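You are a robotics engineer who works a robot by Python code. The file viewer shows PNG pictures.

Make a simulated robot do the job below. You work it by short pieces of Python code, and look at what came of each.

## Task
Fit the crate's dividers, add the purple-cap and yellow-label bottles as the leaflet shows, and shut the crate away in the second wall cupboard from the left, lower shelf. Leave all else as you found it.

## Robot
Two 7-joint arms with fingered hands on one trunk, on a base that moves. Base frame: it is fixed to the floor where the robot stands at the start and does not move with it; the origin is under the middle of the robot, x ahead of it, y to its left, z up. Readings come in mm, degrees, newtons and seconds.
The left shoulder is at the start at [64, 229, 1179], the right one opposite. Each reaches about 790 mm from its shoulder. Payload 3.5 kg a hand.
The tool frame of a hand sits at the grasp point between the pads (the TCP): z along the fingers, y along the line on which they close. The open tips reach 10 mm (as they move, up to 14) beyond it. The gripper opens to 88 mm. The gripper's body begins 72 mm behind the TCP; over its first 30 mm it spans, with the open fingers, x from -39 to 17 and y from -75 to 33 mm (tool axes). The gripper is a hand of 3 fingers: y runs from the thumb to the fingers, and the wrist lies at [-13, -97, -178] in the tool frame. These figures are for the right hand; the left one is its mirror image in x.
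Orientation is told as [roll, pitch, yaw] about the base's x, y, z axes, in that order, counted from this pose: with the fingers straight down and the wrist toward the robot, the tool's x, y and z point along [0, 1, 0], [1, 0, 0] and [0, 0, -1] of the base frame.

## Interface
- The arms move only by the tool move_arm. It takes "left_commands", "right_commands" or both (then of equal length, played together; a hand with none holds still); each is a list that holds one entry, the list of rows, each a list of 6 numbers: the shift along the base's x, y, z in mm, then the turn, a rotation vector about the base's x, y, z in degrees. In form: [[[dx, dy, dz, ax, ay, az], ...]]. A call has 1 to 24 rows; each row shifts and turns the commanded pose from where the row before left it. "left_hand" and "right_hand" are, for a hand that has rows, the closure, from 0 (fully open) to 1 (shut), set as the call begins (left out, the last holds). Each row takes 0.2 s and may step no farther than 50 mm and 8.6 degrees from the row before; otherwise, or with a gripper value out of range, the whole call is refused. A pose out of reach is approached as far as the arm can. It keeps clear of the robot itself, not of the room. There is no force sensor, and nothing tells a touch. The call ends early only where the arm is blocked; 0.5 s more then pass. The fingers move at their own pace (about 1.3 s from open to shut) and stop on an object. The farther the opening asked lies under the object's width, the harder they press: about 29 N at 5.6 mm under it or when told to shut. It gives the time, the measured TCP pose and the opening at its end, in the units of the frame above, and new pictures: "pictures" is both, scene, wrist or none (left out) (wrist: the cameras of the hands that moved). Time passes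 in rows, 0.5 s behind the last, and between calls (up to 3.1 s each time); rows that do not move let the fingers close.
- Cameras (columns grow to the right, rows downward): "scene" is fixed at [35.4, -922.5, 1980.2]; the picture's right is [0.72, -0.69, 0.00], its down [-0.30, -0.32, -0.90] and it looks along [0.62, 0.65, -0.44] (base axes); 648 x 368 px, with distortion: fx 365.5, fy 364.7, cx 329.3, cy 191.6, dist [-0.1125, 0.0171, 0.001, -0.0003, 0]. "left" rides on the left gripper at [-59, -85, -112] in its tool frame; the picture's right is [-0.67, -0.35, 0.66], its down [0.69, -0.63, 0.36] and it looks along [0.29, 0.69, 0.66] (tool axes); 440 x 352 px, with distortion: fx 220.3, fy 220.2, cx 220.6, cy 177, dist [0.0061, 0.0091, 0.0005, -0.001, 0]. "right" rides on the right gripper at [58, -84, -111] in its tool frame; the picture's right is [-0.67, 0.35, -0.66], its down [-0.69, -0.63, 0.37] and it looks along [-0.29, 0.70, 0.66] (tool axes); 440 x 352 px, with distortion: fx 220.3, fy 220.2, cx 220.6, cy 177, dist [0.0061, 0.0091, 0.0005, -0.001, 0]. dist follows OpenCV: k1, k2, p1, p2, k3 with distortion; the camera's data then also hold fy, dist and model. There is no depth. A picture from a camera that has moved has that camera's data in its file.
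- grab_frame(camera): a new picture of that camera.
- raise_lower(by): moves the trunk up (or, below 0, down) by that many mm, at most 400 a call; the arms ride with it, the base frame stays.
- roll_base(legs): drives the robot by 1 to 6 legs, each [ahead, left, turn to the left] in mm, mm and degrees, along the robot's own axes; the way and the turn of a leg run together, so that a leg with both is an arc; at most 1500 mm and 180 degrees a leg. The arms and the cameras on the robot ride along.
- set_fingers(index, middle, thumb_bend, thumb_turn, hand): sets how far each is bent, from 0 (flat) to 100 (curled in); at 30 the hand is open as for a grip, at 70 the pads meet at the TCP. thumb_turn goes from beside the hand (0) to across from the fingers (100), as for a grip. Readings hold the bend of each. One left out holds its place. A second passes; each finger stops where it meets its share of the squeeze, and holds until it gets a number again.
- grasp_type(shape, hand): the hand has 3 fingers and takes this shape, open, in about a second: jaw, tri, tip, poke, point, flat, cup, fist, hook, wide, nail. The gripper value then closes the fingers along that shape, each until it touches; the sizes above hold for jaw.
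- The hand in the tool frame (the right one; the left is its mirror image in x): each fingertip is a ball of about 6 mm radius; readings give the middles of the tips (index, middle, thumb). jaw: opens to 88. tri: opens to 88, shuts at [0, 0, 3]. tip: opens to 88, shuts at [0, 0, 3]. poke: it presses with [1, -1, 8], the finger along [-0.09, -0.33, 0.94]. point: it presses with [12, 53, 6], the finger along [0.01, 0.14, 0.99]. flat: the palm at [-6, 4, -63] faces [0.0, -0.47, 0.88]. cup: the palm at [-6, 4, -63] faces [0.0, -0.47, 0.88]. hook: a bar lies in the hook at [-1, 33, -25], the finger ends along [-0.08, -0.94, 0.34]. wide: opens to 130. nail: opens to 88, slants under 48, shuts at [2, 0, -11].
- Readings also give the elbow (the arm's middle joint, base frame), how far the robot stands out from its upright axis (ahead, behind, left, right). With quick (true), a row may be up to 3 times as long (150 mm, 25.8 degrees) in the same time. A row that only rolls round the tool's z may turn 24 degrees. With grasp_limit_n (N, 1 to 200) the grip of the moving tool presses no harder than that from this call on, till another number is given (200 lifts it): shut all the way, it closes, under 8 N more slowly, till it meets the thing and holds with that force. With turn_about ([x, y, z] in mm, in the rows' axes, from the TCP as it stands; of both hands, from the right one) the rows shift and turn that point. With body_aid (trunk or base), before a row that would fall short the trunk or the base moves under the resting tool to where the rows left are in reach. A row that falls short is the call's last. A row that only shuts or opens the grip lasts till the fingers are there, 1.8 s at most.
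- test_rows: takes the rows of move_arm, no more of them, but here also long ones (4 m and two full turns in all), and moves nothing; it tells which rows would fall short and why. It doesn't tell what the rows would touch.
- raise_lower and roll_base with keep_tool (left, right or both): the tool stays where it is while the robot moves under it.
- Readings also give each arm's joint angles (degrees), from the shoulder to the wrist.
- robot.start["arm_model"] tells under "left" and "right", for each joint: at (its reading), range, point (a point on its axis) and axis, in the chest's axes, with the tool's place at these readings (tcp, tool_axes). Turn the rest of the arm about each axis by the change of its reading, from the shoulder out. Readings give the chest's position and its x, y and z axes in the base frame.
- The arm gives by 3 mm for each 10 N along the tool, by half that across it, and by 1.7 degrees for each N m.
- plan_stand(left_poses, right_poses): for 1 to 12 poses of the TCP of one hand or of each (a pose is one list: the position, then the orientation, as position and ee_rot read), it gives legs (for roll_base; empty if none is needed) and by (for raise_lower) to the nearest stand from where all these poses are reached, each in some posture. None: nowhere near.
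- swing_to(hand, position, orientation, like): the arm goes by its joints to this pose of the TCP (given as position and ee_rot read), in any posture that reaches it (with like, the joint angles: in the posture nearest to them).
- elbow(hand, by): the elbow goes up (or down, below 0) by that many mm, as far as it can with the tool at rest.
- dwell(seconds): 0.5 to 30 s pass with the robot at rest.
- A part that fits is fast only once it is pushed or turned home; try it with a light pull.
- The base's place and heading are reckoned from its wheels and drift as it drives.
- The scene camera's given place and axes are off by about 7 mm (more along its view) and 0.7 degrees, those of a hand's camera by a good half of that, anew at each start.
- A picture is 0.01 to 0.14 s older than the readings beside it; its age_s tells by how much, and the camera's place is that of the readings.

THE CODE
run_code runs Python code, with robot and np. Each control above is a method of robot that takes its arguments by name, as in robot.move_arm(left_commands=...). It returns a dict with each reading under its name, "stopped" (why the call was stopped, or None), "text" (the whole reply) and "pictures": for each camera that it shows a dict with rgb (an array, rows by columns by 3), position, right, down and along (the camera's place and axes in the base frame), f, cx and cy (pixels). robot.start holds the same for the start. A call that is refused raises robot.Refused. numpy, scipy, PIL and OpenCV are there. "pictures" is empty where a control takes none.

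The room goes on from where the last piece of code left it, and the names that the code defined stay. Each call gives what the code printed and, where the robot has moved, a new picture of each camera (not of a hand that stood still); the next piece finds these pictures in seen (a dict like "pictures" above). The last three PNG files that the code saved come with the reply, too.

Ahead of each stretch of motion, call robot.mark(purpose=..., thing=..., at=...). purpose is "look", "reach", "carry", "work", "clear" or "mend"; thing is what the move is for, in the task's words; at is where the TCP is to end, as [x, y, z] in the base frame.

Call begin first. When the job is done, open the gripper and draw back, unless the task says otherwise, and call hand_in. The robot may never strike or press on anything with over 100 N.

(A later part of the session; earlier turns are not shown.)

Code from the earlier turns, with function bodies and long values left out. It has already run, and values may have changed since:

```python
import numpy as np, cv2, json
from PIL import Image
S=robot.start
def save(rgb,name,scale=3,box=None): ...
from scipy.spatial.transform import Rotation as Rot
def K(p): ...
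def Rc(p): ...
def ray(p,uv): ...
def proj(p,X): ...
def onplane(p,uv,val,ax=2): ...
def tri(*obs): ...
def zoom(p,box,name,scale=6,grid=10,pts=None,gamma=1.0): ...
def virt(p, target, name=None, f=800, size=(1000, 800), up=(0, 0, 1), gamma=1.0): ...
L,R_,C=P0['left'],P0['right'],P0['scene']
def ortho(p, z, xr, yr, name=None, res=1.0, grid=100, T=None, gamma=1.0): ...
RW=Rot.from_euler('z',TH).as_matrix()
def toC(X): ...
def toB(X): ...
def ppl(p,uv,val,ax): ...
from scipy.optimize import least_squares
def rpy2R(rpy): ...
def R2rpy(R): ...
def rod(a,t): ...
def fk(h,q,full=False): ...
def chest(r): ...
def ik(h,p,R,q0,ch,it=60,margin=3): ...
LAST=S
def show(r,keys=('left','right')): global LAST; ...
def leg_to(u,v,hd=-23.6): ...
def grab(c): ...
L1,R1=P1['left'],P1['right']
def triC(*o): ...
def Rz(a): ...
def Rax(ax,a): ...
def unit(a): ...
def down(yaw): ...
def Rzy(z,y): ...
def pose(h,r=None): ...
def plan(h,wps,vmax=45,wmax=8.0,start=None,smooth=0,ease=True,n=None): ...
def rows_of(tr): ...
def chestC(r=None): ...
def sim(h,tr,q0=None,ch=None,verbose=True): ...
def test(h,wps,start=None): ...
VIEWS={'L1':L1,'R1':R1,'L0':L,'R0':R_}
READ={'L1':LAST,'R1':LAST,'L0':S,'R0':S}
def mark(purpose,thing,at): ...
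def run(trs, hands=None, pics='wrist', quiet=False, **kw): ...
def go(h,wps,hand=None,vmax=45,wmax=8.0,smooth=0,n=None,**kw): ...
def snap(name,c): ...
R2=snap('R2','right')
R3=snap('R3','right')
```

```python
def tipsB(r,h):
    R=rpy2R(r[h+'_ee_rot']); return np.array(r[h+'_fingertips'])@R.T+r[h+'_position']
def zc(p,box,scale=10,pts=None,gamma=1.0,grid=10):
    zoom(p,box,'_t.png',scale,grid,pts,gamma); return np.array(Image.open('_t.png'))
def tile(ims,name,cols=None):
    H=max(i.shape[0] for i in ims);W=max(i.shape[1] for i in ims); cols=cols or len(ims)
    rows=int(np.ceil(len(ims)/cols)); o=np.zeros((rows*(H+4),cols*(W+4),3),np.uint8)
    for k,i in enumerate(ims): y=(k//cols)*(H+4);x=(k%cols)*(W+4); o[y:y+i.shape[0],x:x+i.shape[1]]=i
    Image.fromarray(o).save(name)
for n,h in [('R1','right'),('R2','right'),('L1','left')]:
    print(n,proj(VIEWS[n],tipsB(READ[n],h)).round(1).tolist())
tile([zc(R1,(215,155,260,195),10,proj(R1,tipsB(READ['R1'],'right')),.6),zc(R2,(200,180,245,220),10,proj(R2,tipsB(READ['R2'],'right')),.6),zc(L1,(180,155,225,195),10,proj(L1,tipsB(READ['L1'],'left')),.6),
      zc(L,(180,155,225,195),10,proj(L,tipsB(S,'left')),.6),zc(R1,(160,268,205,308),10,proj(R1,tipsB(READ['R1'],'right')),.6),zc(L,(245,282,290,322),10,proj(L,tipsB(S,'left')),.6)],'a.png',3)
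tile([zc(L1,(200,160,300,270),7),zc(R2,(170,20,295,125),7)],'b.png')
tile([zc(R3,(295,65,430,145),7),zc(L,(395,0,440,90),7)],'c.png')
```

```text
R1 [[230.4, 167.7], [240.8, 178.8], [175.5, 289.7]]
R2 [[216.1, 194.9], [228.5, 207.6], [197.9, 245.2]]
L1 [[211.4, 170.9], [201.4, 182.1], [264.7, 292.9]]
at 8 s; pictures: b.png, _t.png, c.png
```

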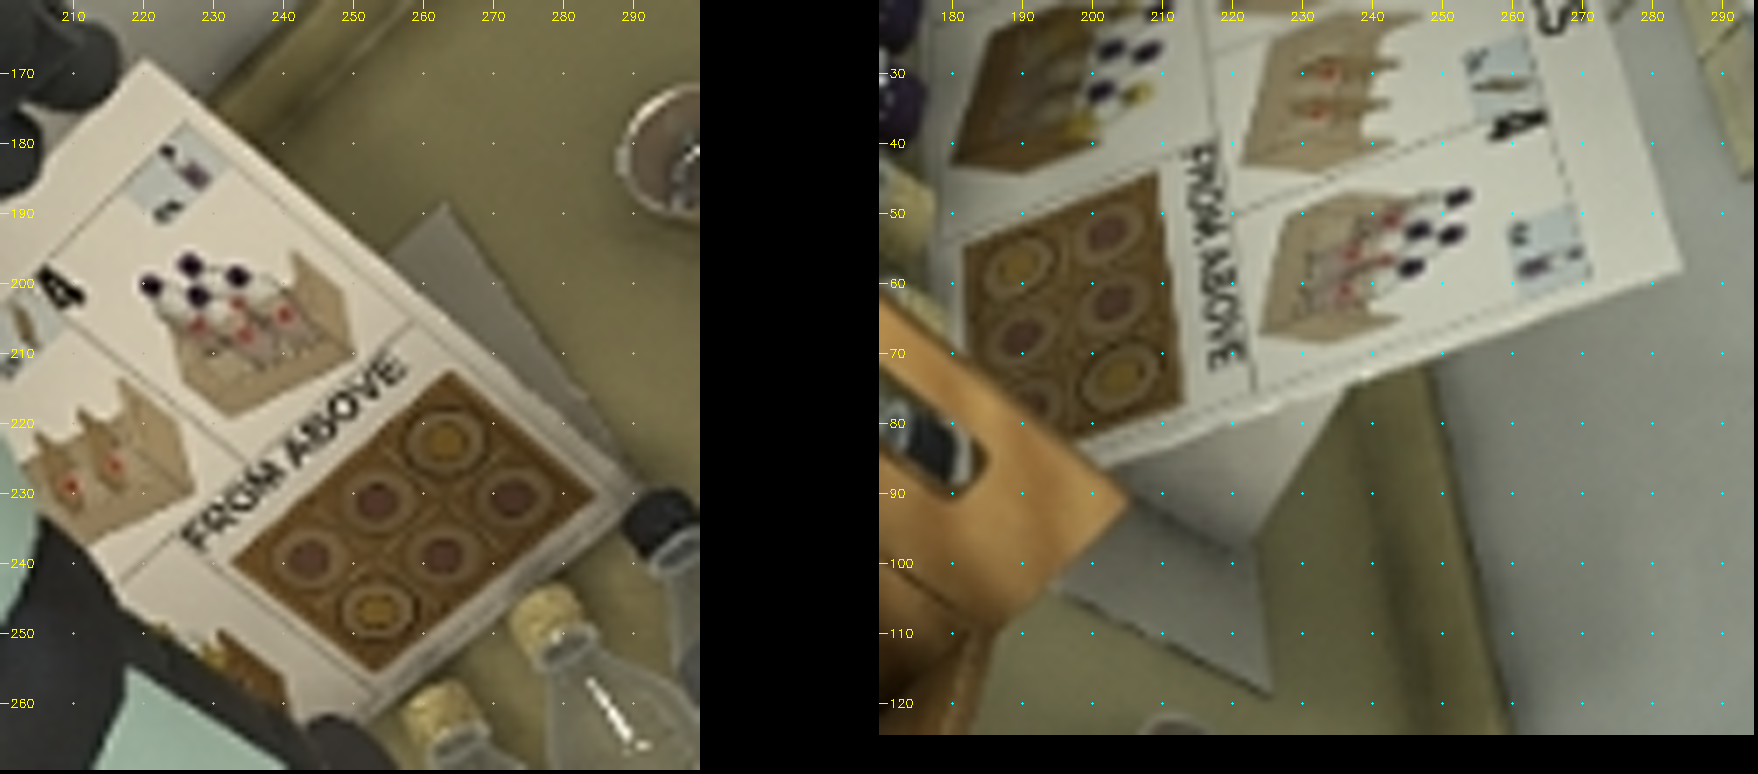

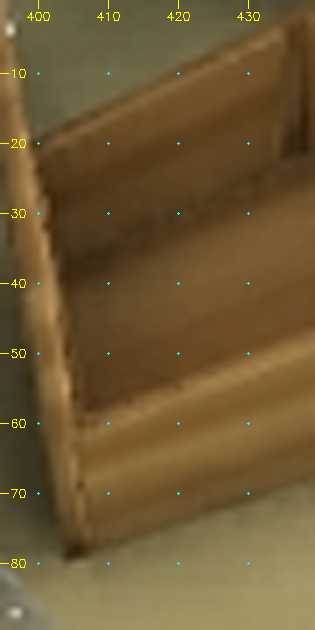

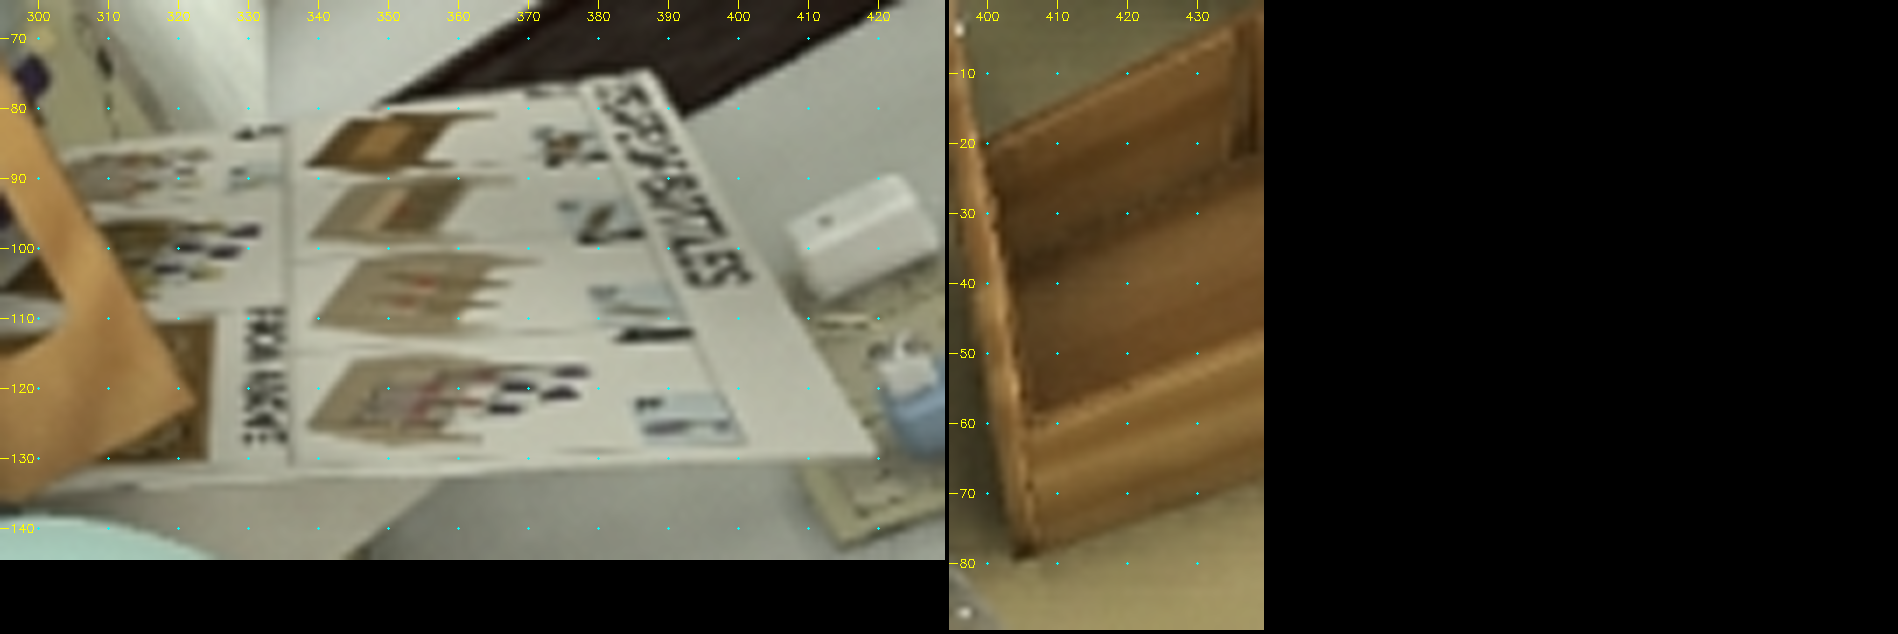

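View /workdir/runs/start0/a.png

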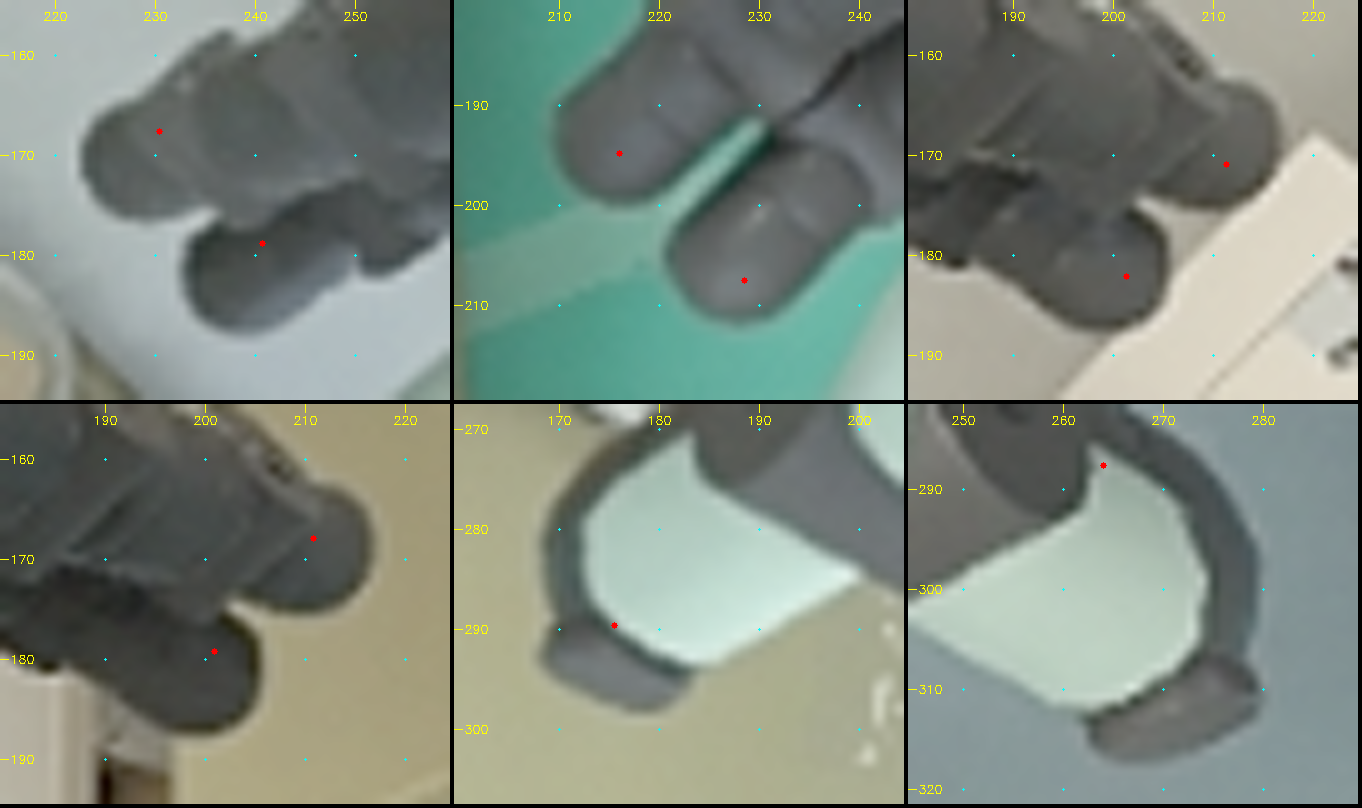

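```python
import io
def zc(p,box,scale=10,pts=None,gamma=1.0,grid=10):
    b=io.BytesIO(); b.name='x.png'; zoom(p,box,b,scale,grid,pts,gamma); b.seek(0); return np.array(Image.open(b))
def intool(n):
    h='left' if n[0]=='L' else 'right'; r=READ[n]; p=VIEWS[n]
    R=rpy2R(r[h+'_ee_rot']); return (np.array(p['position'])-r[h+'_position'])@R, Rc(p)@R
ref={}
for n in ['L0','L1','R0','R1','R2','R3']:
    t,R=intool(n); ref.setdefault(n[0],R); print(n,t.round(2),np.degrees(Rot.from_matrix(R@ref[n[0]].T).as_rotvec()).round(2))
for i in range(3):
    r=robot.grab_frame(camera='right'); print(r['t'],r['right_position'],r['right_ee_rot'],r['pictures']['right']['position'],r['pictures']['right']['along'])
for i in range(2):
    snap('Lx','left'); r=READ['Lx']; print(r['t'],r['left_position'],r['left_ee_rot'],VIEWS['Lx']['position'],intool('Lx')[0])
print(L1['position'])
```

```text
L0 [ -57.4   -85.21 -110.75] [0. 0. 0.]
L1 [ -58.78  -83.32 -111.76] [0.01 0.01 0.15]
R0 [  58.24  -84.4  -108.2 ] [0. 0. 0.]
R1 [  56.16  -84.66 -110.4 ] [-0.07  0.21 -0.03]
R2 [  58.68  -83.51 -111.55] [ 0.04 -0.    0.02]
R3 [  58.67  -86.33 -110.85] [ 0.24 -0.06 -0.13]
Traceback (most recent call last):
  File "code19", line 12, in <module>
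    r=robot.grab_frame(camera='right'); print(r['t'],r['right_position'],r['right_ee_rot'],r['pictures']['right']['position'],r['pictures']['right']['along'])
                                              ~^^^^^
KeyError: 't'
at 8 s; pictures: none, as the robot has not moved
```

```python
for i in range(3):
    r=robot.grab_frame(camera='right'); print(r.keys(),r['text'],r['pictures']['right']['position'],r['pictures']['right']['along'])
print(R3['position'],R3['along'], seen.keys(), seen['right']['position'] if 'right' in seen else None, LAST['pictures']['right']['position'])
for i in range(2):
    print(robot.grab_frame(camera='left')['pictures']['left']['position'])
print(L1['position'])
r=robot.dwell(seconds=0.5); show(r)
print(robot.grab_frame(camera='right')['pictures']['right']['position'])
```

```text
dict_keys(['stopped', 'text', 'taken', 'pictures']) taken [ 539.5 -889.1 1067.9] [ 0.5225  0.5403 -0.6596]
dict_keys(['stopped', 'text', 'taken', 'pictures']) taken [ 539.5 -889.1 1067.9] [ 0.5225  0.5403 -0.6596]
dict_keys(['stopped', 'text', 'taken', 'pictures']) taken [ 539.5 -889.1 1067.9] [ 0.5225  0.5403 -0.6596]
[ 539.5 -889.1 1067.9] [ 0.5225  0.5403 -0.6596] dict_keys(['scene', 'right', 'left']) [ 539.5 -889.1 1067.9] [ 539.5 -889.1 1067.9]
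[ 602.9 -483.3 1486.1]
[ 602.9 -483.3 1486.1]
[ 604.4 -484.4 1484.5]
t 8.3 stopped None
left C [ 828.1 -141.8 1372.2] gap 87.5 z [-0.002  0.002 -1.   ] y [ 1.     0.017 -0.002] q [157.6, 39.7, -89.3, 72.9, -104.7, 115.7, -152.4] elbow [ 631.9  118.2 1440.6]
right C [ 905.7 -509.9  956.9] gap 28.2 z [-0.     0.002 -1.   ] y [-0.037  0.999  0.002] q [63.5, 85.8, -59.6, 79.3, 161.7, -95.5, -59.3] elbow [ 637. -625. 1169.]
[ 539.6 -888.9 1067.7]
at 8 s; pictures: scene
```

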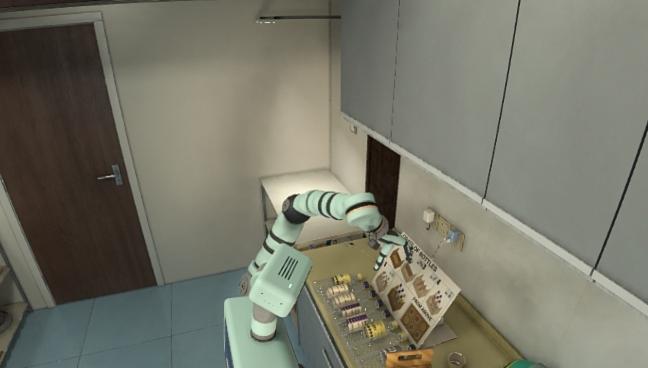

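```python
VIEWS.pop('Lx',None); READ.pop('Lx',None); VIEWS['C']=C
MT={'R':np.array([58.,-84.4,-110.7]),'L':np.array([-58.3,-84.4,-111.])}
MR={k:Rot.from_matrix([intool(n)[1] for n in VIEWS if n[0]==k]).mean().as_matrix() for k in 'LR'}  # rows: cam axes in tool frame
HN={'L':'left','R':'right'}
STAND={'L0':0,'R0':0,'C':0}   # default stand 1
def toolpose0(n):
    # tool pose (counter frame), mean of the TCP reading and the picture's own reading
    k=n[0]; p=VIEWS[n]; pr,Rr=pose(HN[k],READ[n])
    Rcam=RW.T@(Rc(p).T@MR[k]); R=Rot.from_matrix([Rr,Rcam]).mean().as_matrix()
    return (pr+np.array(p['position'])@RW-R@MT[k])/2,R
TP0={}
def tp0(n):
    if n not in TP0: TP0[n]=toolpose0(n)
    return TP0[n]
PAR={};SIG={};PRI={}
def par(name,val,sig=1e3,force=False):
    if name not in PAR or force: PAR[name]=np.atleast_1d(np.array(val,float)); PRI[name]=PAR[name].copy(); SIG[name]=np.ones(len(PAR[name]))*sig
def rv(a): return Rot.from_rotvec(np.radians(a)).as_matrix() if np.any(a) else np.eye(3)
def toolpose(n,P=None):
    P=P or PAR; p,R=tp0(n); d=P['v_'+n]; p=p+d[:3]; R=rv(d[3:])@R
    s=STAND.get(n,CURSTAND0)
    if s!=1:
        e=P['st%d'%s]; c=STC[s]; Q=Rz(e[2]); p=Q@(p-c)+c+[e[0],e[1],e[3]]; R=Q@R
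    return p,R
CURSTAND0=1; STC={0:np.array([200.,-60,0])}
def campose(n,P=None):
    P=P or PAR
    if n[0]=='C':
        d=P['mC']; return C['position']@RW+d[:3], rv(d[3:])@Rc(C)@RW
    k=n[0]; p,R=toolpose(n,P); m=P['m'+k]
    return p+R@(MT[k]+m[:3]), rv(m[3:])@MR[k]@R.T
def pix(p,Xc):
    x=Xc[...,0]/Xc[...,2];y=Xc[...,1]/Xc[...,2]; k1,k2,p1,p2,k3=p['dist']; r2=x*x+y*y; g=1+k1*r2+k2*r2*r2
    return np.stack([p['f']*(x*g+2*p1*x*y+p2*(r2+2*x*x))+p['cx'],p['fy']*(y*g+p1*(r2+2*y*y)+2*p2*x*y)+p['cy']],-1)
def cam(n):
    o,R=campose(n); q=dict(VIEWS[n]); q.update(position=o,right=R[0],down=R[1],along=R[2]); return q   # in counter frame
def addview(n):
    if n[0]!='C': par('v_'+n,np.zeros(6),[.8,.8,.8,.1,.1,.1])
for n in VIEWS: addview(n)
par('mL',np.zeros(6),[3,3,3,.4,.4,.4]);par('mR',np.zeros(6),[3,3,3,.4,.4,.4]);par('mC',np.zeros(6),[12,12,8,1,1,1]);par('st0',np.zeros(4),[6,6,1.2,.3])
OBS=[]  # (view, func(P)->3D point, uv, sigma, label, in_tool)
def ob(n,f,uv,s=0.6,lab='',tool=False): OBS.append((n,f,np.array(uv,float),s,lab,tool))
def free(name,obs,s=0.6):
    X,_=tri(*[(cam(n),uv) for n,uv in obs.items()]); par('p_'+name,X)
    for n,uv in obs.items(): ob(n,(lambda P,nm=name:P['p_'+nm]),uv,s,name)
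def resid(P,obs):
    cp={}; out=[]
    for n,f,uv,s,lab,tool in obs:
        if tool:
            m=P['m'+n[0]]; Xc=rv(m[3:])@MR[n[0]]@(f(P)-MT[n[0]]-m[:3])
        else:
            if n not in cp: cp[n]=campose(n,P)
            o,R=cp[n]; Xc=(f(P)-o)@R.T
        w=pix(VIEWS[n],Xc)
        if w.ndim==2:   # line: two 3D points, observed point lies on it
            t=unit(w[1]-w[0]); e=uv-w[0]; out.append(np.array([e[0]*t[1]-e[1]*t[0],0])/s)
        else: out.append((w-uv)/s)
    return out
def solve(names=None,obs=None,show_big=1.5,pr=()):
    obs=obs if obs is not None else OBS
    names=names or list(PAR); sz=[len(PAR[k]) for k in names]; ix=np.cumsum([0]+sz)
    def unp(x):
        P=dict(PAR); P.update({k:x[ix[i]:ix[i+1]] for i,k in enumerate(names)}); return P
    x0=np.concatenate([PAR[k] for k in names]); xp=np.concatenate([PRI[k] for k in names]); sg=np.concatenate([SIG[k] for k in names])
    def F(x):
        r=np.concatenate(resid(unp(x),obs)); r=r/(1+(r/3)**2)**.25
        return np.r_[r,(x-xp)/sg]
    o=least_squares(F,x0,method='lm',max_nfev=12*len(x0),xtol=1e-5,ftol=1e-5); PAR.update(unp(o.x))
    sd=np.sqrt(np.diag(np.linalg.pinv(o.jac.T@o.jac))); SD.update({k:sd[ix[i]:ix[i+1]] for i,k in enumerate(names)})
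    rs=resid(PAR,obs); print('rms',np.sqrt(np.mean(np.concatenate(rs)**2)).round(2),[(ob_[0],ob_[4],(r*ob_[3]).round(1).tolist()) for ob_,r in zip(obs,rs) if np.abs(r*ob_[3]).max()>show_big])
    for k in pr: print(k,PAR[k].round(2).tolist(),'+-',SD[k].round(2).tolist() if k in SD else '')
SD={}
# fingertips
for n,tip,uv in [('R1',(4.8,49.6,2.0),(228.7,170.5)),('R1',(-9,50.4,2.8),(239,182)),('R2',(5,21,3.9),(216.3,193.3)),('R2',(-9.6,21.2,4.5),(227.5,205.2)),('L1',(-5,48.6,1.7),(210.6,169)),('L1',(9.1,50.1,3.5),(199.3,181.3))]:
    ob(n,(lambda P,t=np.array(tip):t),uv,0.7,'tip',True)
free('lTL',{'L0':(212.7,61),'R0':(196,31),'C':(403,231),'R3':(387.5,74.3)})
free('lTR',{'R0':(246,125),'C':(461,289.3),'L1':(219.8,167.8),'R2':(284.6,58),'R3':(420.5,129.8)})
free('faTL',{'L0':(299.5,59),'R0':(187.5,115.7),'C':(411.3,302.7),'L1':(232.3,239.8),'R2':(209.3,44),'R3':(325.3,110)})
free('faTR',{'L0':(339.3,31),'R0':(202.6,145),'C':(429.5,326),'L1':(263.8,212.3),'R2':(213.2,77),'R3':(324.3,130.3)})
free('faBL',{'L0':(310.8,82),'R0':(168.8,127.3),'C':(399.7,319.3),'L1':(253,255.8),'R2':(181.3,55)})
free('faBR',{'L0':(351,57.5),'R0':(184.5,155.5),'C':(416.5,343),'L1':(284.8,230.3)})
free('foot',{'L1':(263.3,188.5),'R1':(38,63),'R2':(225.7,119),'C':(457,336.3)})
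# crate
par('cr',[915,-240,-15.5],[50,50,10]); par('zc',830,20); par('cd',[80,122,8,128,62,36.5,70,109,6],[10,10,1.5,10,10,3,8,8,3])
def crate(P,a,b,z,key='cr'):
    c=P[key]; t=np.radians(c[2]); return np.array([c[0]+a*np.cos(t)-b*np.sin(t),c[1]+a*np.sin(t)+b*np.cos(t),P['zc'][0]+z])
def EB(sa,sb,inner,top,key='cr'):
    return lambda P: crate(P,sa*P['cd'][0],sb*(P['cd'][1]-inner*P['cd'][2]),top*P['cd'][3],key)
for n,a,uv in [('R2',(-1,-1,0,1),(79.3,123.5)),('R2',(-1,-1,1,1),(81,120.7)),('R2',(1,-1,0,1),(186.3,178.3)),('R2',(-1,-1,0,0),(59.3,166)),('R2',(1,-1,0,0),(147.3,202.7)),
  ('R2',(-1,1,.5,1),(137,34.7)),('R2',(1,1,1,1),(205.6,91.3)),('R3',(-1,-1,.3,1),(219.8,45.7)),('R3',(-1,-1,0,0),(161.3,112.5)),('R3',(-1,1,1,1),(281.3,51.8)),('R3',(1,1,1,1),(322.5,122.5)),
  ('L1',(1,1,.5,1),(306,197.8)),('L1',(-1,1,.5,1),(335.5,266.3)),('L1',(1,-1,1,1),(411.5,147)),('L1',(1,-1,0,1),(416.5,144.5)),('R1',(1,-1,.5,1),(67.7,177.7)),
  ('C',(1,1,.5,1),(433.2,348.5)),('C',(-1,1,.5,1),(386.3,352.3)),('R0',(-1,1,0,0),(156,188.5)),('R0',(-1,-1,0,0),(171.7,254.7)),('L0',(-1,1,0,0),(403.3,79.7)),('R0',(1,1,.5,1),(212.7,172.5))]:
    ob(n,EB(*a),uv,0.7,'eb%s'%(a,))
def GR(sa,sb,z=1,key='cr',dep=2): return lambda P: crate(P,sa*(P['cd'][6]+dep),sb*P['cd'][5],z*P['cd'][4]+(1-z)*P['cd'][8],key)
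def GE(sb,z=1,key='cr',dep=2): return lambda P: crate(P,0,sb*(P['cd'][7]+dep),z*P['cd'][4]+(1-z)*P['cd'][8],key)
for n,f,uv in [('L1',GR(1,1),(347.8,195.8)),('R1',GR(1,1),(16.5,134.3)),('R2',GR(1,1),(177,130.3)),('L1',GR(1,-1),(379.3,181.3)),('R1',GR(1,-1),(36.5,161)),('R2',GR(1,-1),(169.5,156)),
   ('L1',GR(-1,1),(382,254.7)),('R2',GR(-1,1),(111.5,88.5)),('L1',GR(-1,-1),(424,242.7)),('R2',GR(-1,-1),(95.5,114.8)),
   ('R2',GE(1,0,dep=0),(146,103.7)),('L1',GE(1,0,dep=0),(339.3,237.3)),('R2',GE(1,1),(155.7,90)),('R3',GE(1,1),(271.3,109)),('L1',GE(1,1),(331.3,233))]:
    ob(n,f,uv,0.9,'gr')
# long divider in the rack: centre u,v,yaw,top z,lean ; dims half length, height, thickness, slot offset, slot depth
par('ld',[908,-513,2,897,0],[30,30,5,20,2]); par('ldd',[113,56,5,36.5,28],[10,10,1,3,6])
def brd(key):
    def g(P,s,t,d):
        c=P[key]; R=Rz(c[2])@Rax([1,0,0],c[4]); return np.array([c[0],c[1],c[3]])+R@np.array([s,t,-d])
    return g
LD=brd('ld'); D=lambda P:P['ldd']
for n,f,uv in [('R1',lambda P:LD(P,D(P)[0],0,0),(125.3,209.3)),('R2',lambda P:LD(P,D(P)[0],0,0),(197.3,272.6)),('R2',lambda P:LD(P,-D(P)[0],0,0),(16,296.5)),('R1',lambda P:LD(P,-D(P)[0],0,0),(53,292)),('R0',lambda P:LD(P,-D(P)[0],0,0),(212,309.5)),
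  ('R0',lambda P:LD(P,-D(P)[0],0,D(P)[1]),(197,309.5)),('R1',lambda P:LD(P,-D(P)[0],0,D(P)[1]),(47,291)),
  ('R1',lambda P:LD(P,-D(P)[3],0,0),(82.5,258)),('R2',lambda P:LD(P,-D(P)[3],0,0),(100.5,284.8)),('R0',lambda P:LD(P,-D(P)[3],0,0),(225.3,292)),
  ('R1',lambda P:LD(P,D(P)[3],0,0),(106,231.5)),('R2',lambda P:LD(P,D(P)[3],0,0),(156.3,277.7)),('R0',lambda P:LD(P,D(P)[3],0,0),(237.5,277)),
  ('R3',lambda P:LD(P,-D(P)[0],-D(P)[2]/2,0),(55.3,131.5)),('R3',lambda P:LD(P,-D(P)[0],D(P)[2]/2,0),(60,127.7)),('R3',lambda P:LD(P,-D(P)[0],-D(P)[2]/2,D(P)[1]),(39.7,174.3)),
  ('R3',lambda P:LD(P,D(P)[0],-D(P)[2]/2,0),(252.3,304.3)),('R3',lambda P:LD(P,-D(P)[3],-D(P)[2]/2,0),(138.8,204.3)),('R3',lambda P:LD(P,-D(P)[3],D(P)[2]/2,0),(142,199.7)),
  ('R3',lambda P:LD(P,-D(P)[3],-D(P)[2]/2,D(P)[4]),(120.2,215.5)),('R3',lambda P:LD(P,D(P)[3],-D(P)[2]/2,D(P)[4]),(178.8,263.3)),('R3',lambda P:LD(P,D(P)[3],-D(P)[2]/2,0),(202.5,259.3))]:
    ob(n,f,uv,0.7,'ld')
par('s1',[900,-418,2,917,0],[30,30,5,20,2]);par('s2',[900,-466,2,917,0],[30,30,5,20,2]); par('sdd',[72,76],[10,15])
S1=brd('s1');S2=brd('s2')
for n,g,a,uv in [('R1',S1,(1,0,0),(84,196.3)),('R2',S1,(1,0,0),(175.3,215)),('L1',S1,(1,0,0),(433.5,137)),('R2',S1,(-1,0,0),(76.5,207.3)),('R3',S1,(-1,0,0),(168.3,114.3)),('R1',S1,(-1,0,1),(22,252.7)),('R2',S1,(-1,0,1),(63.3,221)),
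   ('R1',S2,(1,0,0),(100.3,208.5)),('R2',S2,(1,0,0),(176.3,243.7)),('R2',S2,(-1,0,0),(70,245.5)),('R3',S2,(-1,0,0),(141,136.3)),('R1',S2,(-1,0,1),(42.5,265)),('R2',S2,(-1,0,1),(58.3,253.3)),('R0',S2,(-1,0,0),(212,288.5))]:
    ob(n,(lambda P,g=g,a=a:g(P,a[0]*P['sdd'][0],a[1],a[2]*P['sdd'][1])),uv,0.7,'sd%s'%(a,))
import time;t0=time.time()
solve(pr=['mR','mL','mC','st0','cr','zc','cd','ld','ldd','s1','s2','sdd','v_R1','v_R2','v_R3','v_L1']); print(time.time()-t0)
```

```text
rms 0.57 [('R3', 'ld', [1.9, 0.0])]
mR [4.15, -6.97, -7.07, 0.02, -0.46, 0.43] +- [0.87, 0.99, 0.94, 0.18, 0.13, 0.18]
mL [1.92, 4.94, 4.35, 0.03, -0.12, -0.01] +- [1.14, 1.48, 1.14, 0.22, 0.18, 0.16]
mC [5.86, 4.87, 1.0, 0.36, 0.8, 0.61] +- [8.13, 7.12, 6.79, 0.28, 0.33, 0.35]
st0 [-2.68, -3.77, 0.81, 0.06] +- [2.08, 3.19, 0.21, 0.3]
cr [914.45, -234.75, -14.7] +- [1.24, 1.17, 0.25]
zc [822.52] +- [2.0]
cd [80.81, 119.75, 6.67, 137.93, 63.71, 36.97, 71.18, 108.75, 8.81] +- [0.41, 0.61, 0.79, 1.33, 1.55, 0.62, 0.59, 1.48, 2.29]
ld [903.11, -515.1, 1.46, 910.88, -0.07] +- [0.93, 0.88, 0.28, 1.51, 0.52]
ldd [111.51, 77.28, 4.63, 36.75, 37.68] +- [0.73, 1.95, 0.46, 0.34, 1.18]
s1 [899.7, -419.58, 1.72, 911.01, 0.48] +- [1.0, 1.1, 0.57, 1.81, 0.95]
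s2 [900.77, -467.73, 1.54, 912.02, 0.78] +- [1.0, 1.04, 0.51, 1.76, 0.77]
sdd [73.24, 79.38] +- [0.5, 3.87]
v_R1 [-0.38, 0.14, -0.17, -0.0, 0.07, 0.03] +- [0.73, 0.73, 0.77, 0.09, 0.09, 0.09]
v_R2 [-0.34, -0.16, -0.22, -0.02, 0.0, -0.03] +- [0.59, 0.6, 0.65, 0.08, 0.09, 0.08]
v_R3 [0.56, 0.03, 0.36, 0.05, -0.01, -0.0] +- [0.64, 0.68, 0.71, 0.09, 0.09, 0.08]
v_L1 [0.19, 0.03, -0.4, -0.0, 0.01, -0.01] +- [0.75, 0.74, 0.75, 0.09, 0.09, 0.09]
6.520431041717529
at 8 s; pictures: none, as the robot has not moved
```

```python
CMD={'right':toolpose('R3'),'left':toolpose('L1')}
print(CMD['right'][0],CMD['right'][1].round(4))
def go2(spec,hands=None,vmax=45,wmax=8.0,smooth=0,n=None,**kw):
    trs={h:plan(h,w,vmax,wmax,start=CMD[h],smooth=smooth,n=n) for h,w in spec.items()}
    if len(trs)>1 and n is None:
        N=max(len(t) for t in trs.values())-1
        trs={h:plan(h,w,vmax,wmax,start=CMD[h],smooth=smooth,n=N) for h,w in spec.items()}
    r=run(trs,hands,**kw)
    for h,t in trs.items():
        p,R=pose(h,r)
        if r['stopped']: CMD[h]=(p,R)
        else:
            CMD[h]=t[-1]; print('  ',h,'read-cmd',(p-t[-1][0]).round(1),np.degrees(Rot.from_matrix(R@t[-1][1].T).as_rotvec()).round(2))
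    return r
def go(h,wps,hand=None,**kw): return go2({h:wps},{h:hand} if hand is not None else None,**kw)
def grip(h,val,lim=None,**kw):
    a={h+'_commands':[[[0.]*6]],h+'_hand':float(val)}
    if lim: a['grasp_limit_n']=lim
    r=robot.move_arm(pictures='wrist',**a,**kw); show(r,(h,)); print(r[h+'_fingertips'],r[h+'_bend']); return r
def snap(name,c=None):
    c=c or HN[name[0]]; VIEWS[name]=grab(c); READ[name]=LAST; TP0.pop(name,None); STAND[name]=CUR[0]; addview(name); return VIEWS[name]
CUR=[1]
r=go('right',[([903.1,-515.1,893],down(91.5))],vmax=30)
R4=snap('R4')
def ldpts(P=None):
    P=P or PAR; d=P['ldd']; return [LD(P,s,t,z) for s in (-d[0],-d[3],d[3],d[0]) for t in (-d[2]/2,d[2]/2) for z in (0,d[1])]
zoom(R4,(20,60,340,352),'a.png',4,20,pts=proj(cam('R4'),ldpts()))
```

```text
[ 906.15985132 -511.14278146  957.63635369] [[-9.994e-01 -3.470e-02  6.000e-04]
 [-3.470e-02  9.994e-01  2.300e-03]
 [-7.000e-04  2.300e-03 -1.000e+00]]
t 9.4 stopped None
right C [ 904.6 -516.   894.5] gap 28.2 z [-0.002  0.005 -1.   ] y [-0.026  1.     0.005] q [56.4, 81.9, -59.2, 76.4, 157.6, -89.5, -66.7] elbow [ 637.7 -622.3 1140.2]
   right read-cmd [ 1.5 -0.9  1.5] [0.3  0.11 0.  ]
at 9 s; pictures: scene, right, a.png
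```

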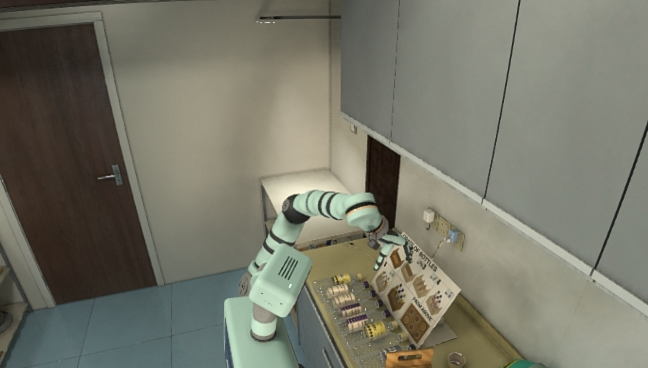

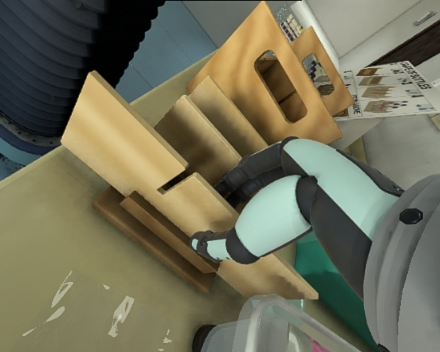

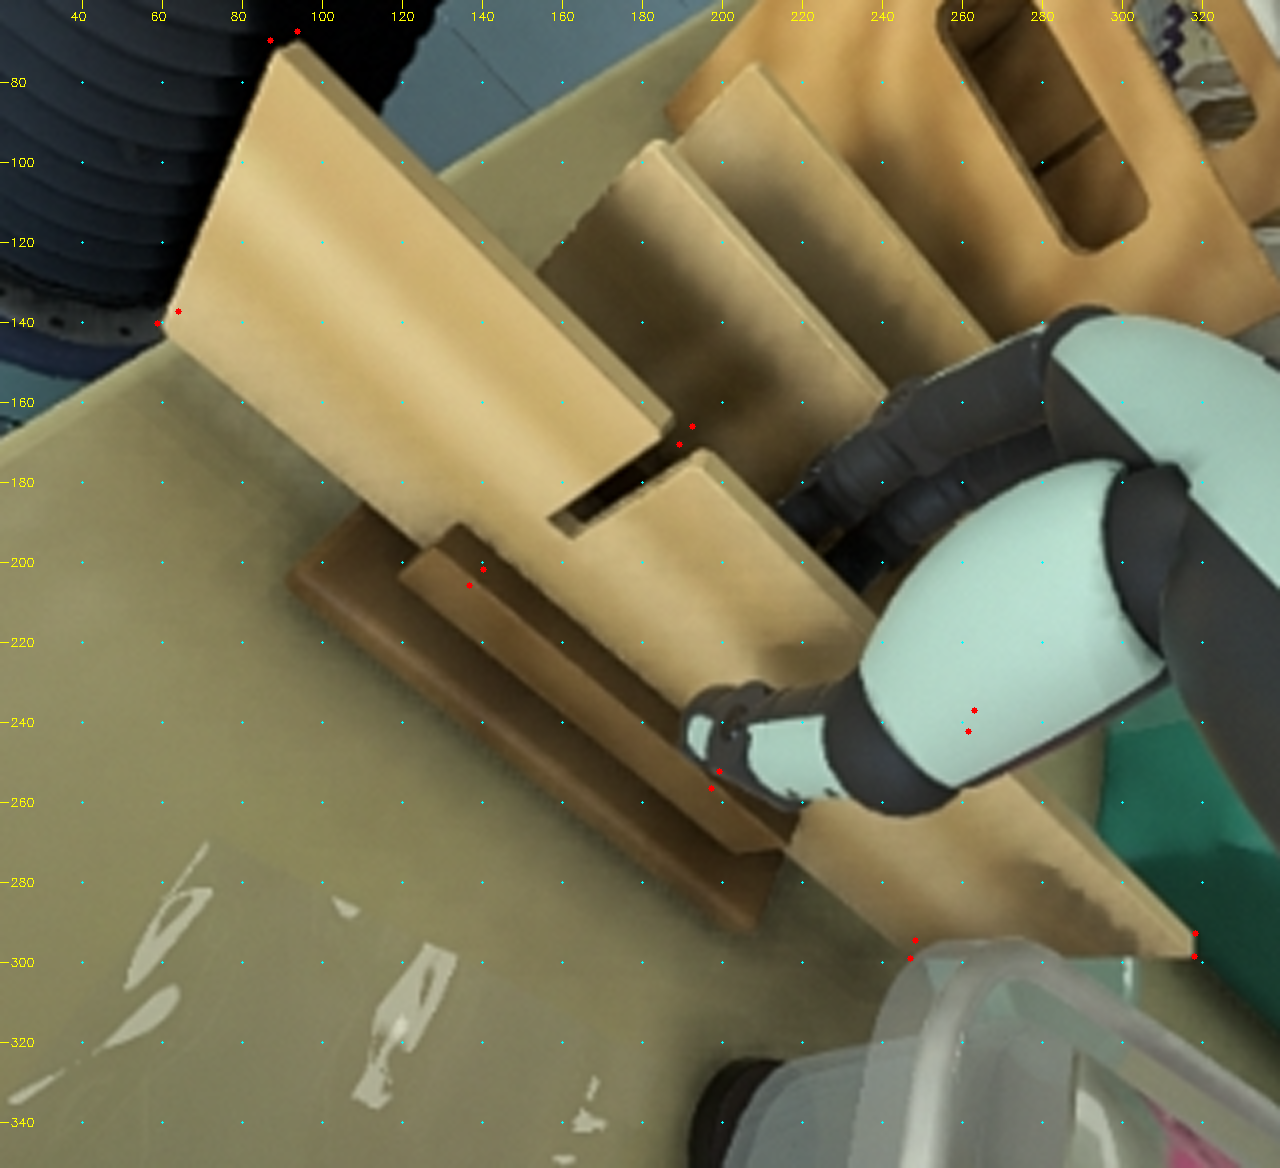

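```python
def LDp(s,t,d): return lambda P:LD(P,s*D(P)[0],t*D(P)[2]/2,d*D(P)[1])
for f,uv in [(LDp(-1,-1,0),(87.8,72.6)),(LDp(-1,1,0),(94,69)),(LDp(-1,-1,1),(59.7,142)),(LDp(1,-1,0),(317.7,298.8)),(LDp(1,1,0),(318,293.8)),(lambda P:LD(P,-D(P)[3],-D(P)[2]/2,D(P)[4]),(159.8,191.5)),(EB(-1,-1,0,0),(185,87.5)),
   (lambda P:S1(P,-P['sdd'][0],0,0),(208.3,74.8)),(lambda P:S2(P,-P['sdd'][0],0,0),(183.8,94))]:
    ob('R4',f,uv,0.7,'ld4')
solve(pr=['mR','cr','zc','cd','ld','ldd','s1','s2','sdd','v_R4']); print(toolpose('R4')[0])
r=grip('right',1.0)
R5=snap('R5')
zoom(R5,(20,60,340,352),'a.png',4,20,pts=proj(cam('R4'),ldpts()))
```

```text
rms 0.56 [('R3', 'ld', [1.9, -0.0])]
mR [4.06, -6.88, -6.99, 0.01, -0.45, 0.41] +- [0.83, 0.92, 0.87, 0.17, 0.12, 0.18]
cr [914.86, -234.29, -14.7] +- [1.18, 1.09, 0.25]
zc [821.07] +- [1.57]
cd [80.89, 119.84, 6.62, 138.78, 64.44, 37.02, 71.28, 108.98, 9.12] +- [0.38, 0.59, 0.79, 1.09, 1.42, 0.62, 0.58, 1.47, 2.28]
ld [903.47, -515.01, 1.47, 910.29, 0.06] +- [0.78, 0.83, 0.26, 1.15, 0.43]
ldd [111.61, 77.72, 4.52, 36.8, 37.87] +- [0.63, 1.29, 0.34, 0.3, 0.82]
s1 [899.98, -419.38, 1.76, 910.5, 0.49] +- [0.86, 1.05, 0.55, 1.32, 0.94]
s2 [901.17, -467.54, 1.52, 911.23, 0.74] +- [0.85, 1.01, 0.51, 1.29, 0.76]
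sdd [73.36, 79.33] +- [0.45, 3.74]
v_R4 [-0.41, 0.01, 0.39, 0.01, 0.03, -0.0] +- [0.51, 0.56, 0.63, 0.1, 0.09, 0.09]
[ 904.04165367 -516.69662615  894.25060184]
t 11.3 stopped None
right C [ 904.6 -516.2  894.2] gap 0.1 z [-0.002  0.005 -1.   ] y [-0.026  1.     0.005] q [56.4, 81.8, -59.2, 76.3, 157.6, -89.5, -66.8] elbow [ 637.7 -622.3 1140.2]
[[5.6, 3.1, 3.2], [-10.1, 3.3, 3.2], [-0.4, -7.7, 2.0]] [70.0, 71.0, 68.0, 100.0]
at 11 s; pictures: scene, right, a.png
```

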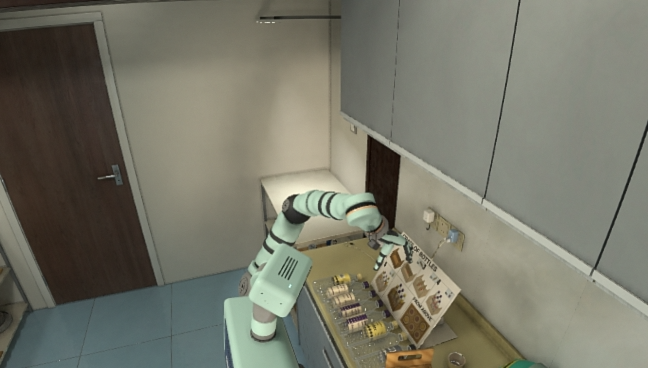

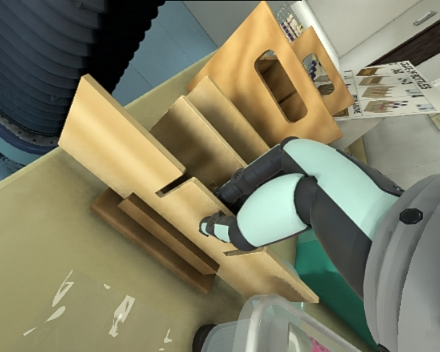

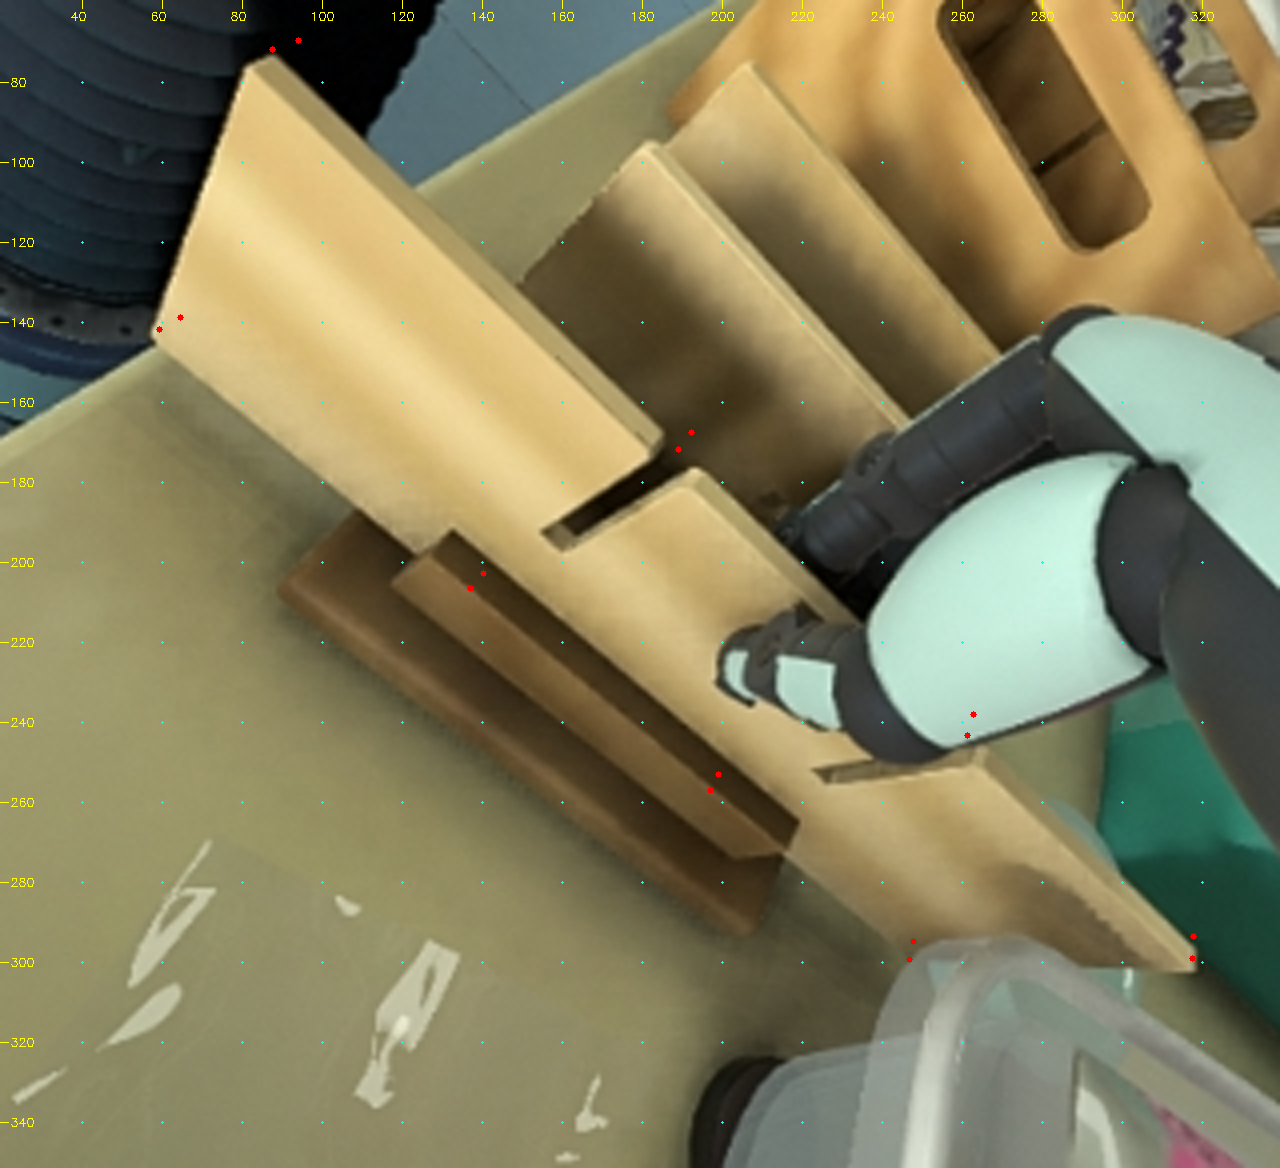

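```python
def CR(a,b,z,key='cr'): return crate(PAR,a,b,z-PAR['zc'][0],key)
cy=PAR['cr'][2]
p0=CMD['right'][0]
w=[(p0+[0,0,100],down(91.5)),([905,-440,1045],down(60)),(CR(0,0,1040),down(cy))]
sim('right',plan('right',w,start=CMD['right'],smooth=1))
mark('carry',"the crate's long divider",CR(0,0,892))
r=go('right',w,smooth=1)
R6=snap('R6')
zoom(R6,(0,0,440,352),'a.png',3,20)
```

```text
right q [ 101.   59.  -76.  120.  102. -112.  135.] err 0.0 worst 0.3 elbow [ 757. -502. 1232.] wrist [ 818. -222. 1218.]
t 15.2 stopped None
right C [ 916.9 -233.6 1042.2] gap 0.1 z [ 0.001  0.003 -1.   ] y [ 0.969 -0.249  0.   ] q [105.9, 59.9, -80.9, 120.1, 102.5, -106.9, 134.1] elbow [ 753.3 -501.8 1251.8]
   right read-cmd [2.  0.7 2.2] [ 0.19 -0.05  0.3 ]
at 15 s; pictures: scene, right, a.png
```

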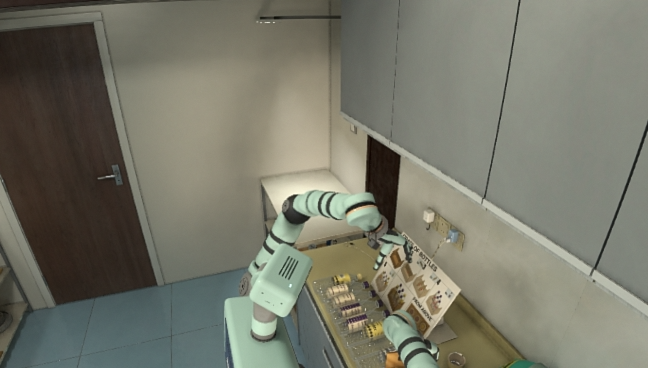

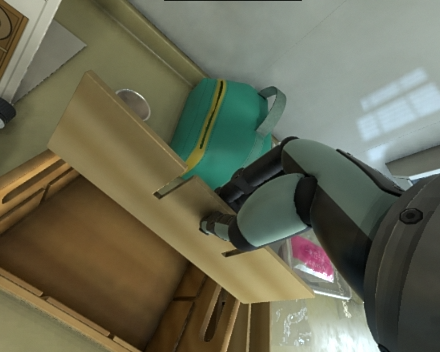

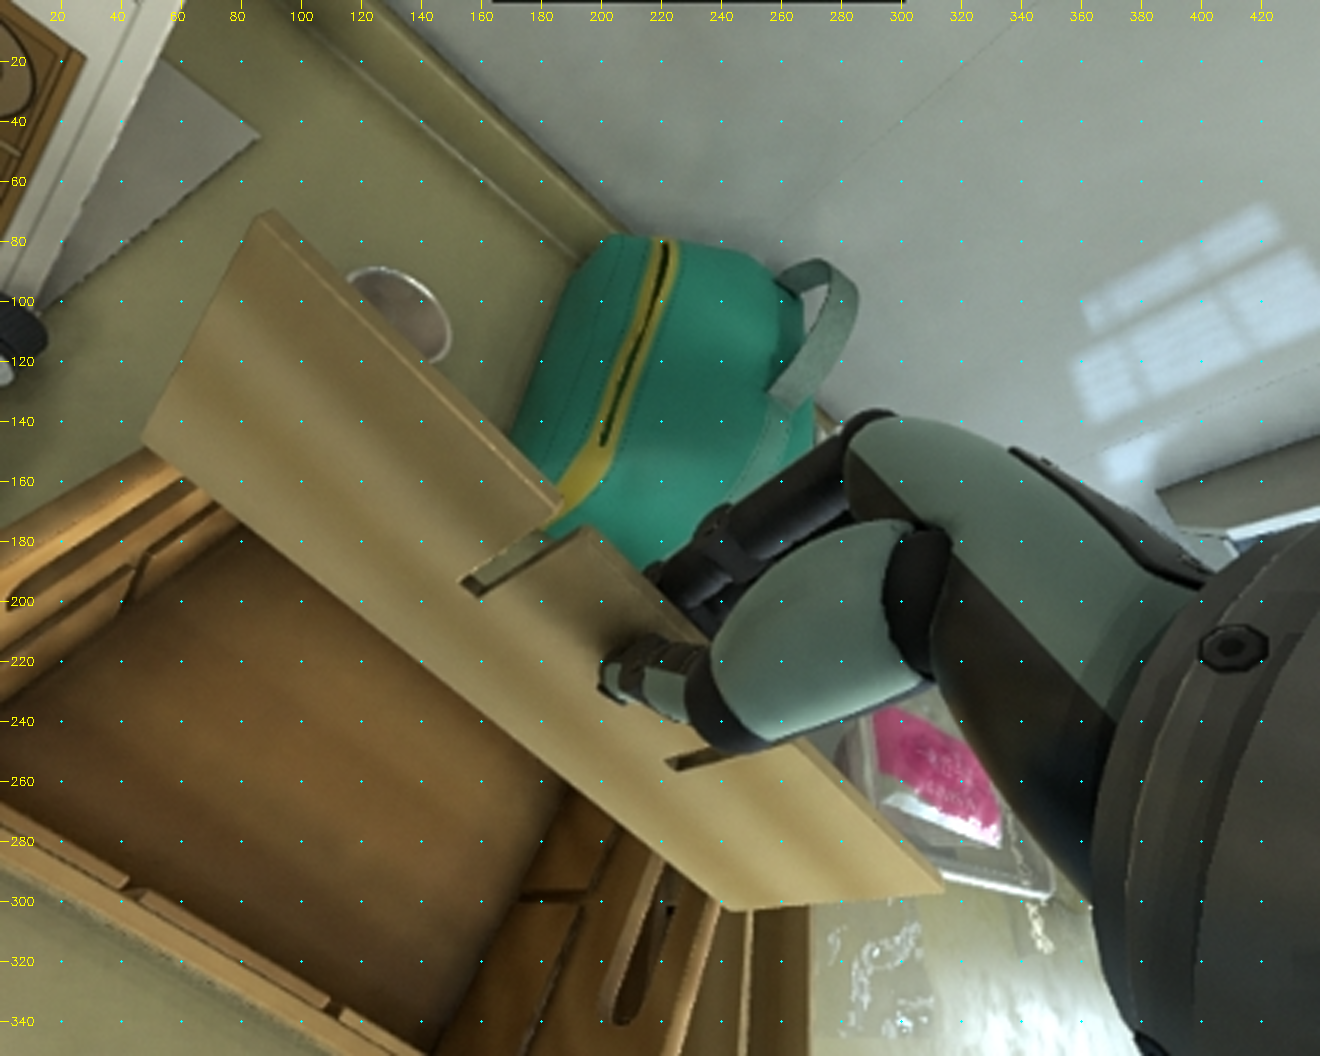

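```python
tile([zc(R6,(70,58,110,90),12),zc(R6,(32,130,72,162),12),zc(R6,(145,162,200,204),9),zc(R6,(295,280,335,312),12),zc(R6,(225,285,265,317),12),zc(R6,(212,238,252,270),12)],'a.png',3)
zoom(R6,(0,140,100,245),'b.png',10,gamma=.7)
zoom(R6,(20,255,260,352),'c.png',7,gamma=.7)
```

```text
at 15 s; pictures: a.png, b.png, c.png
```

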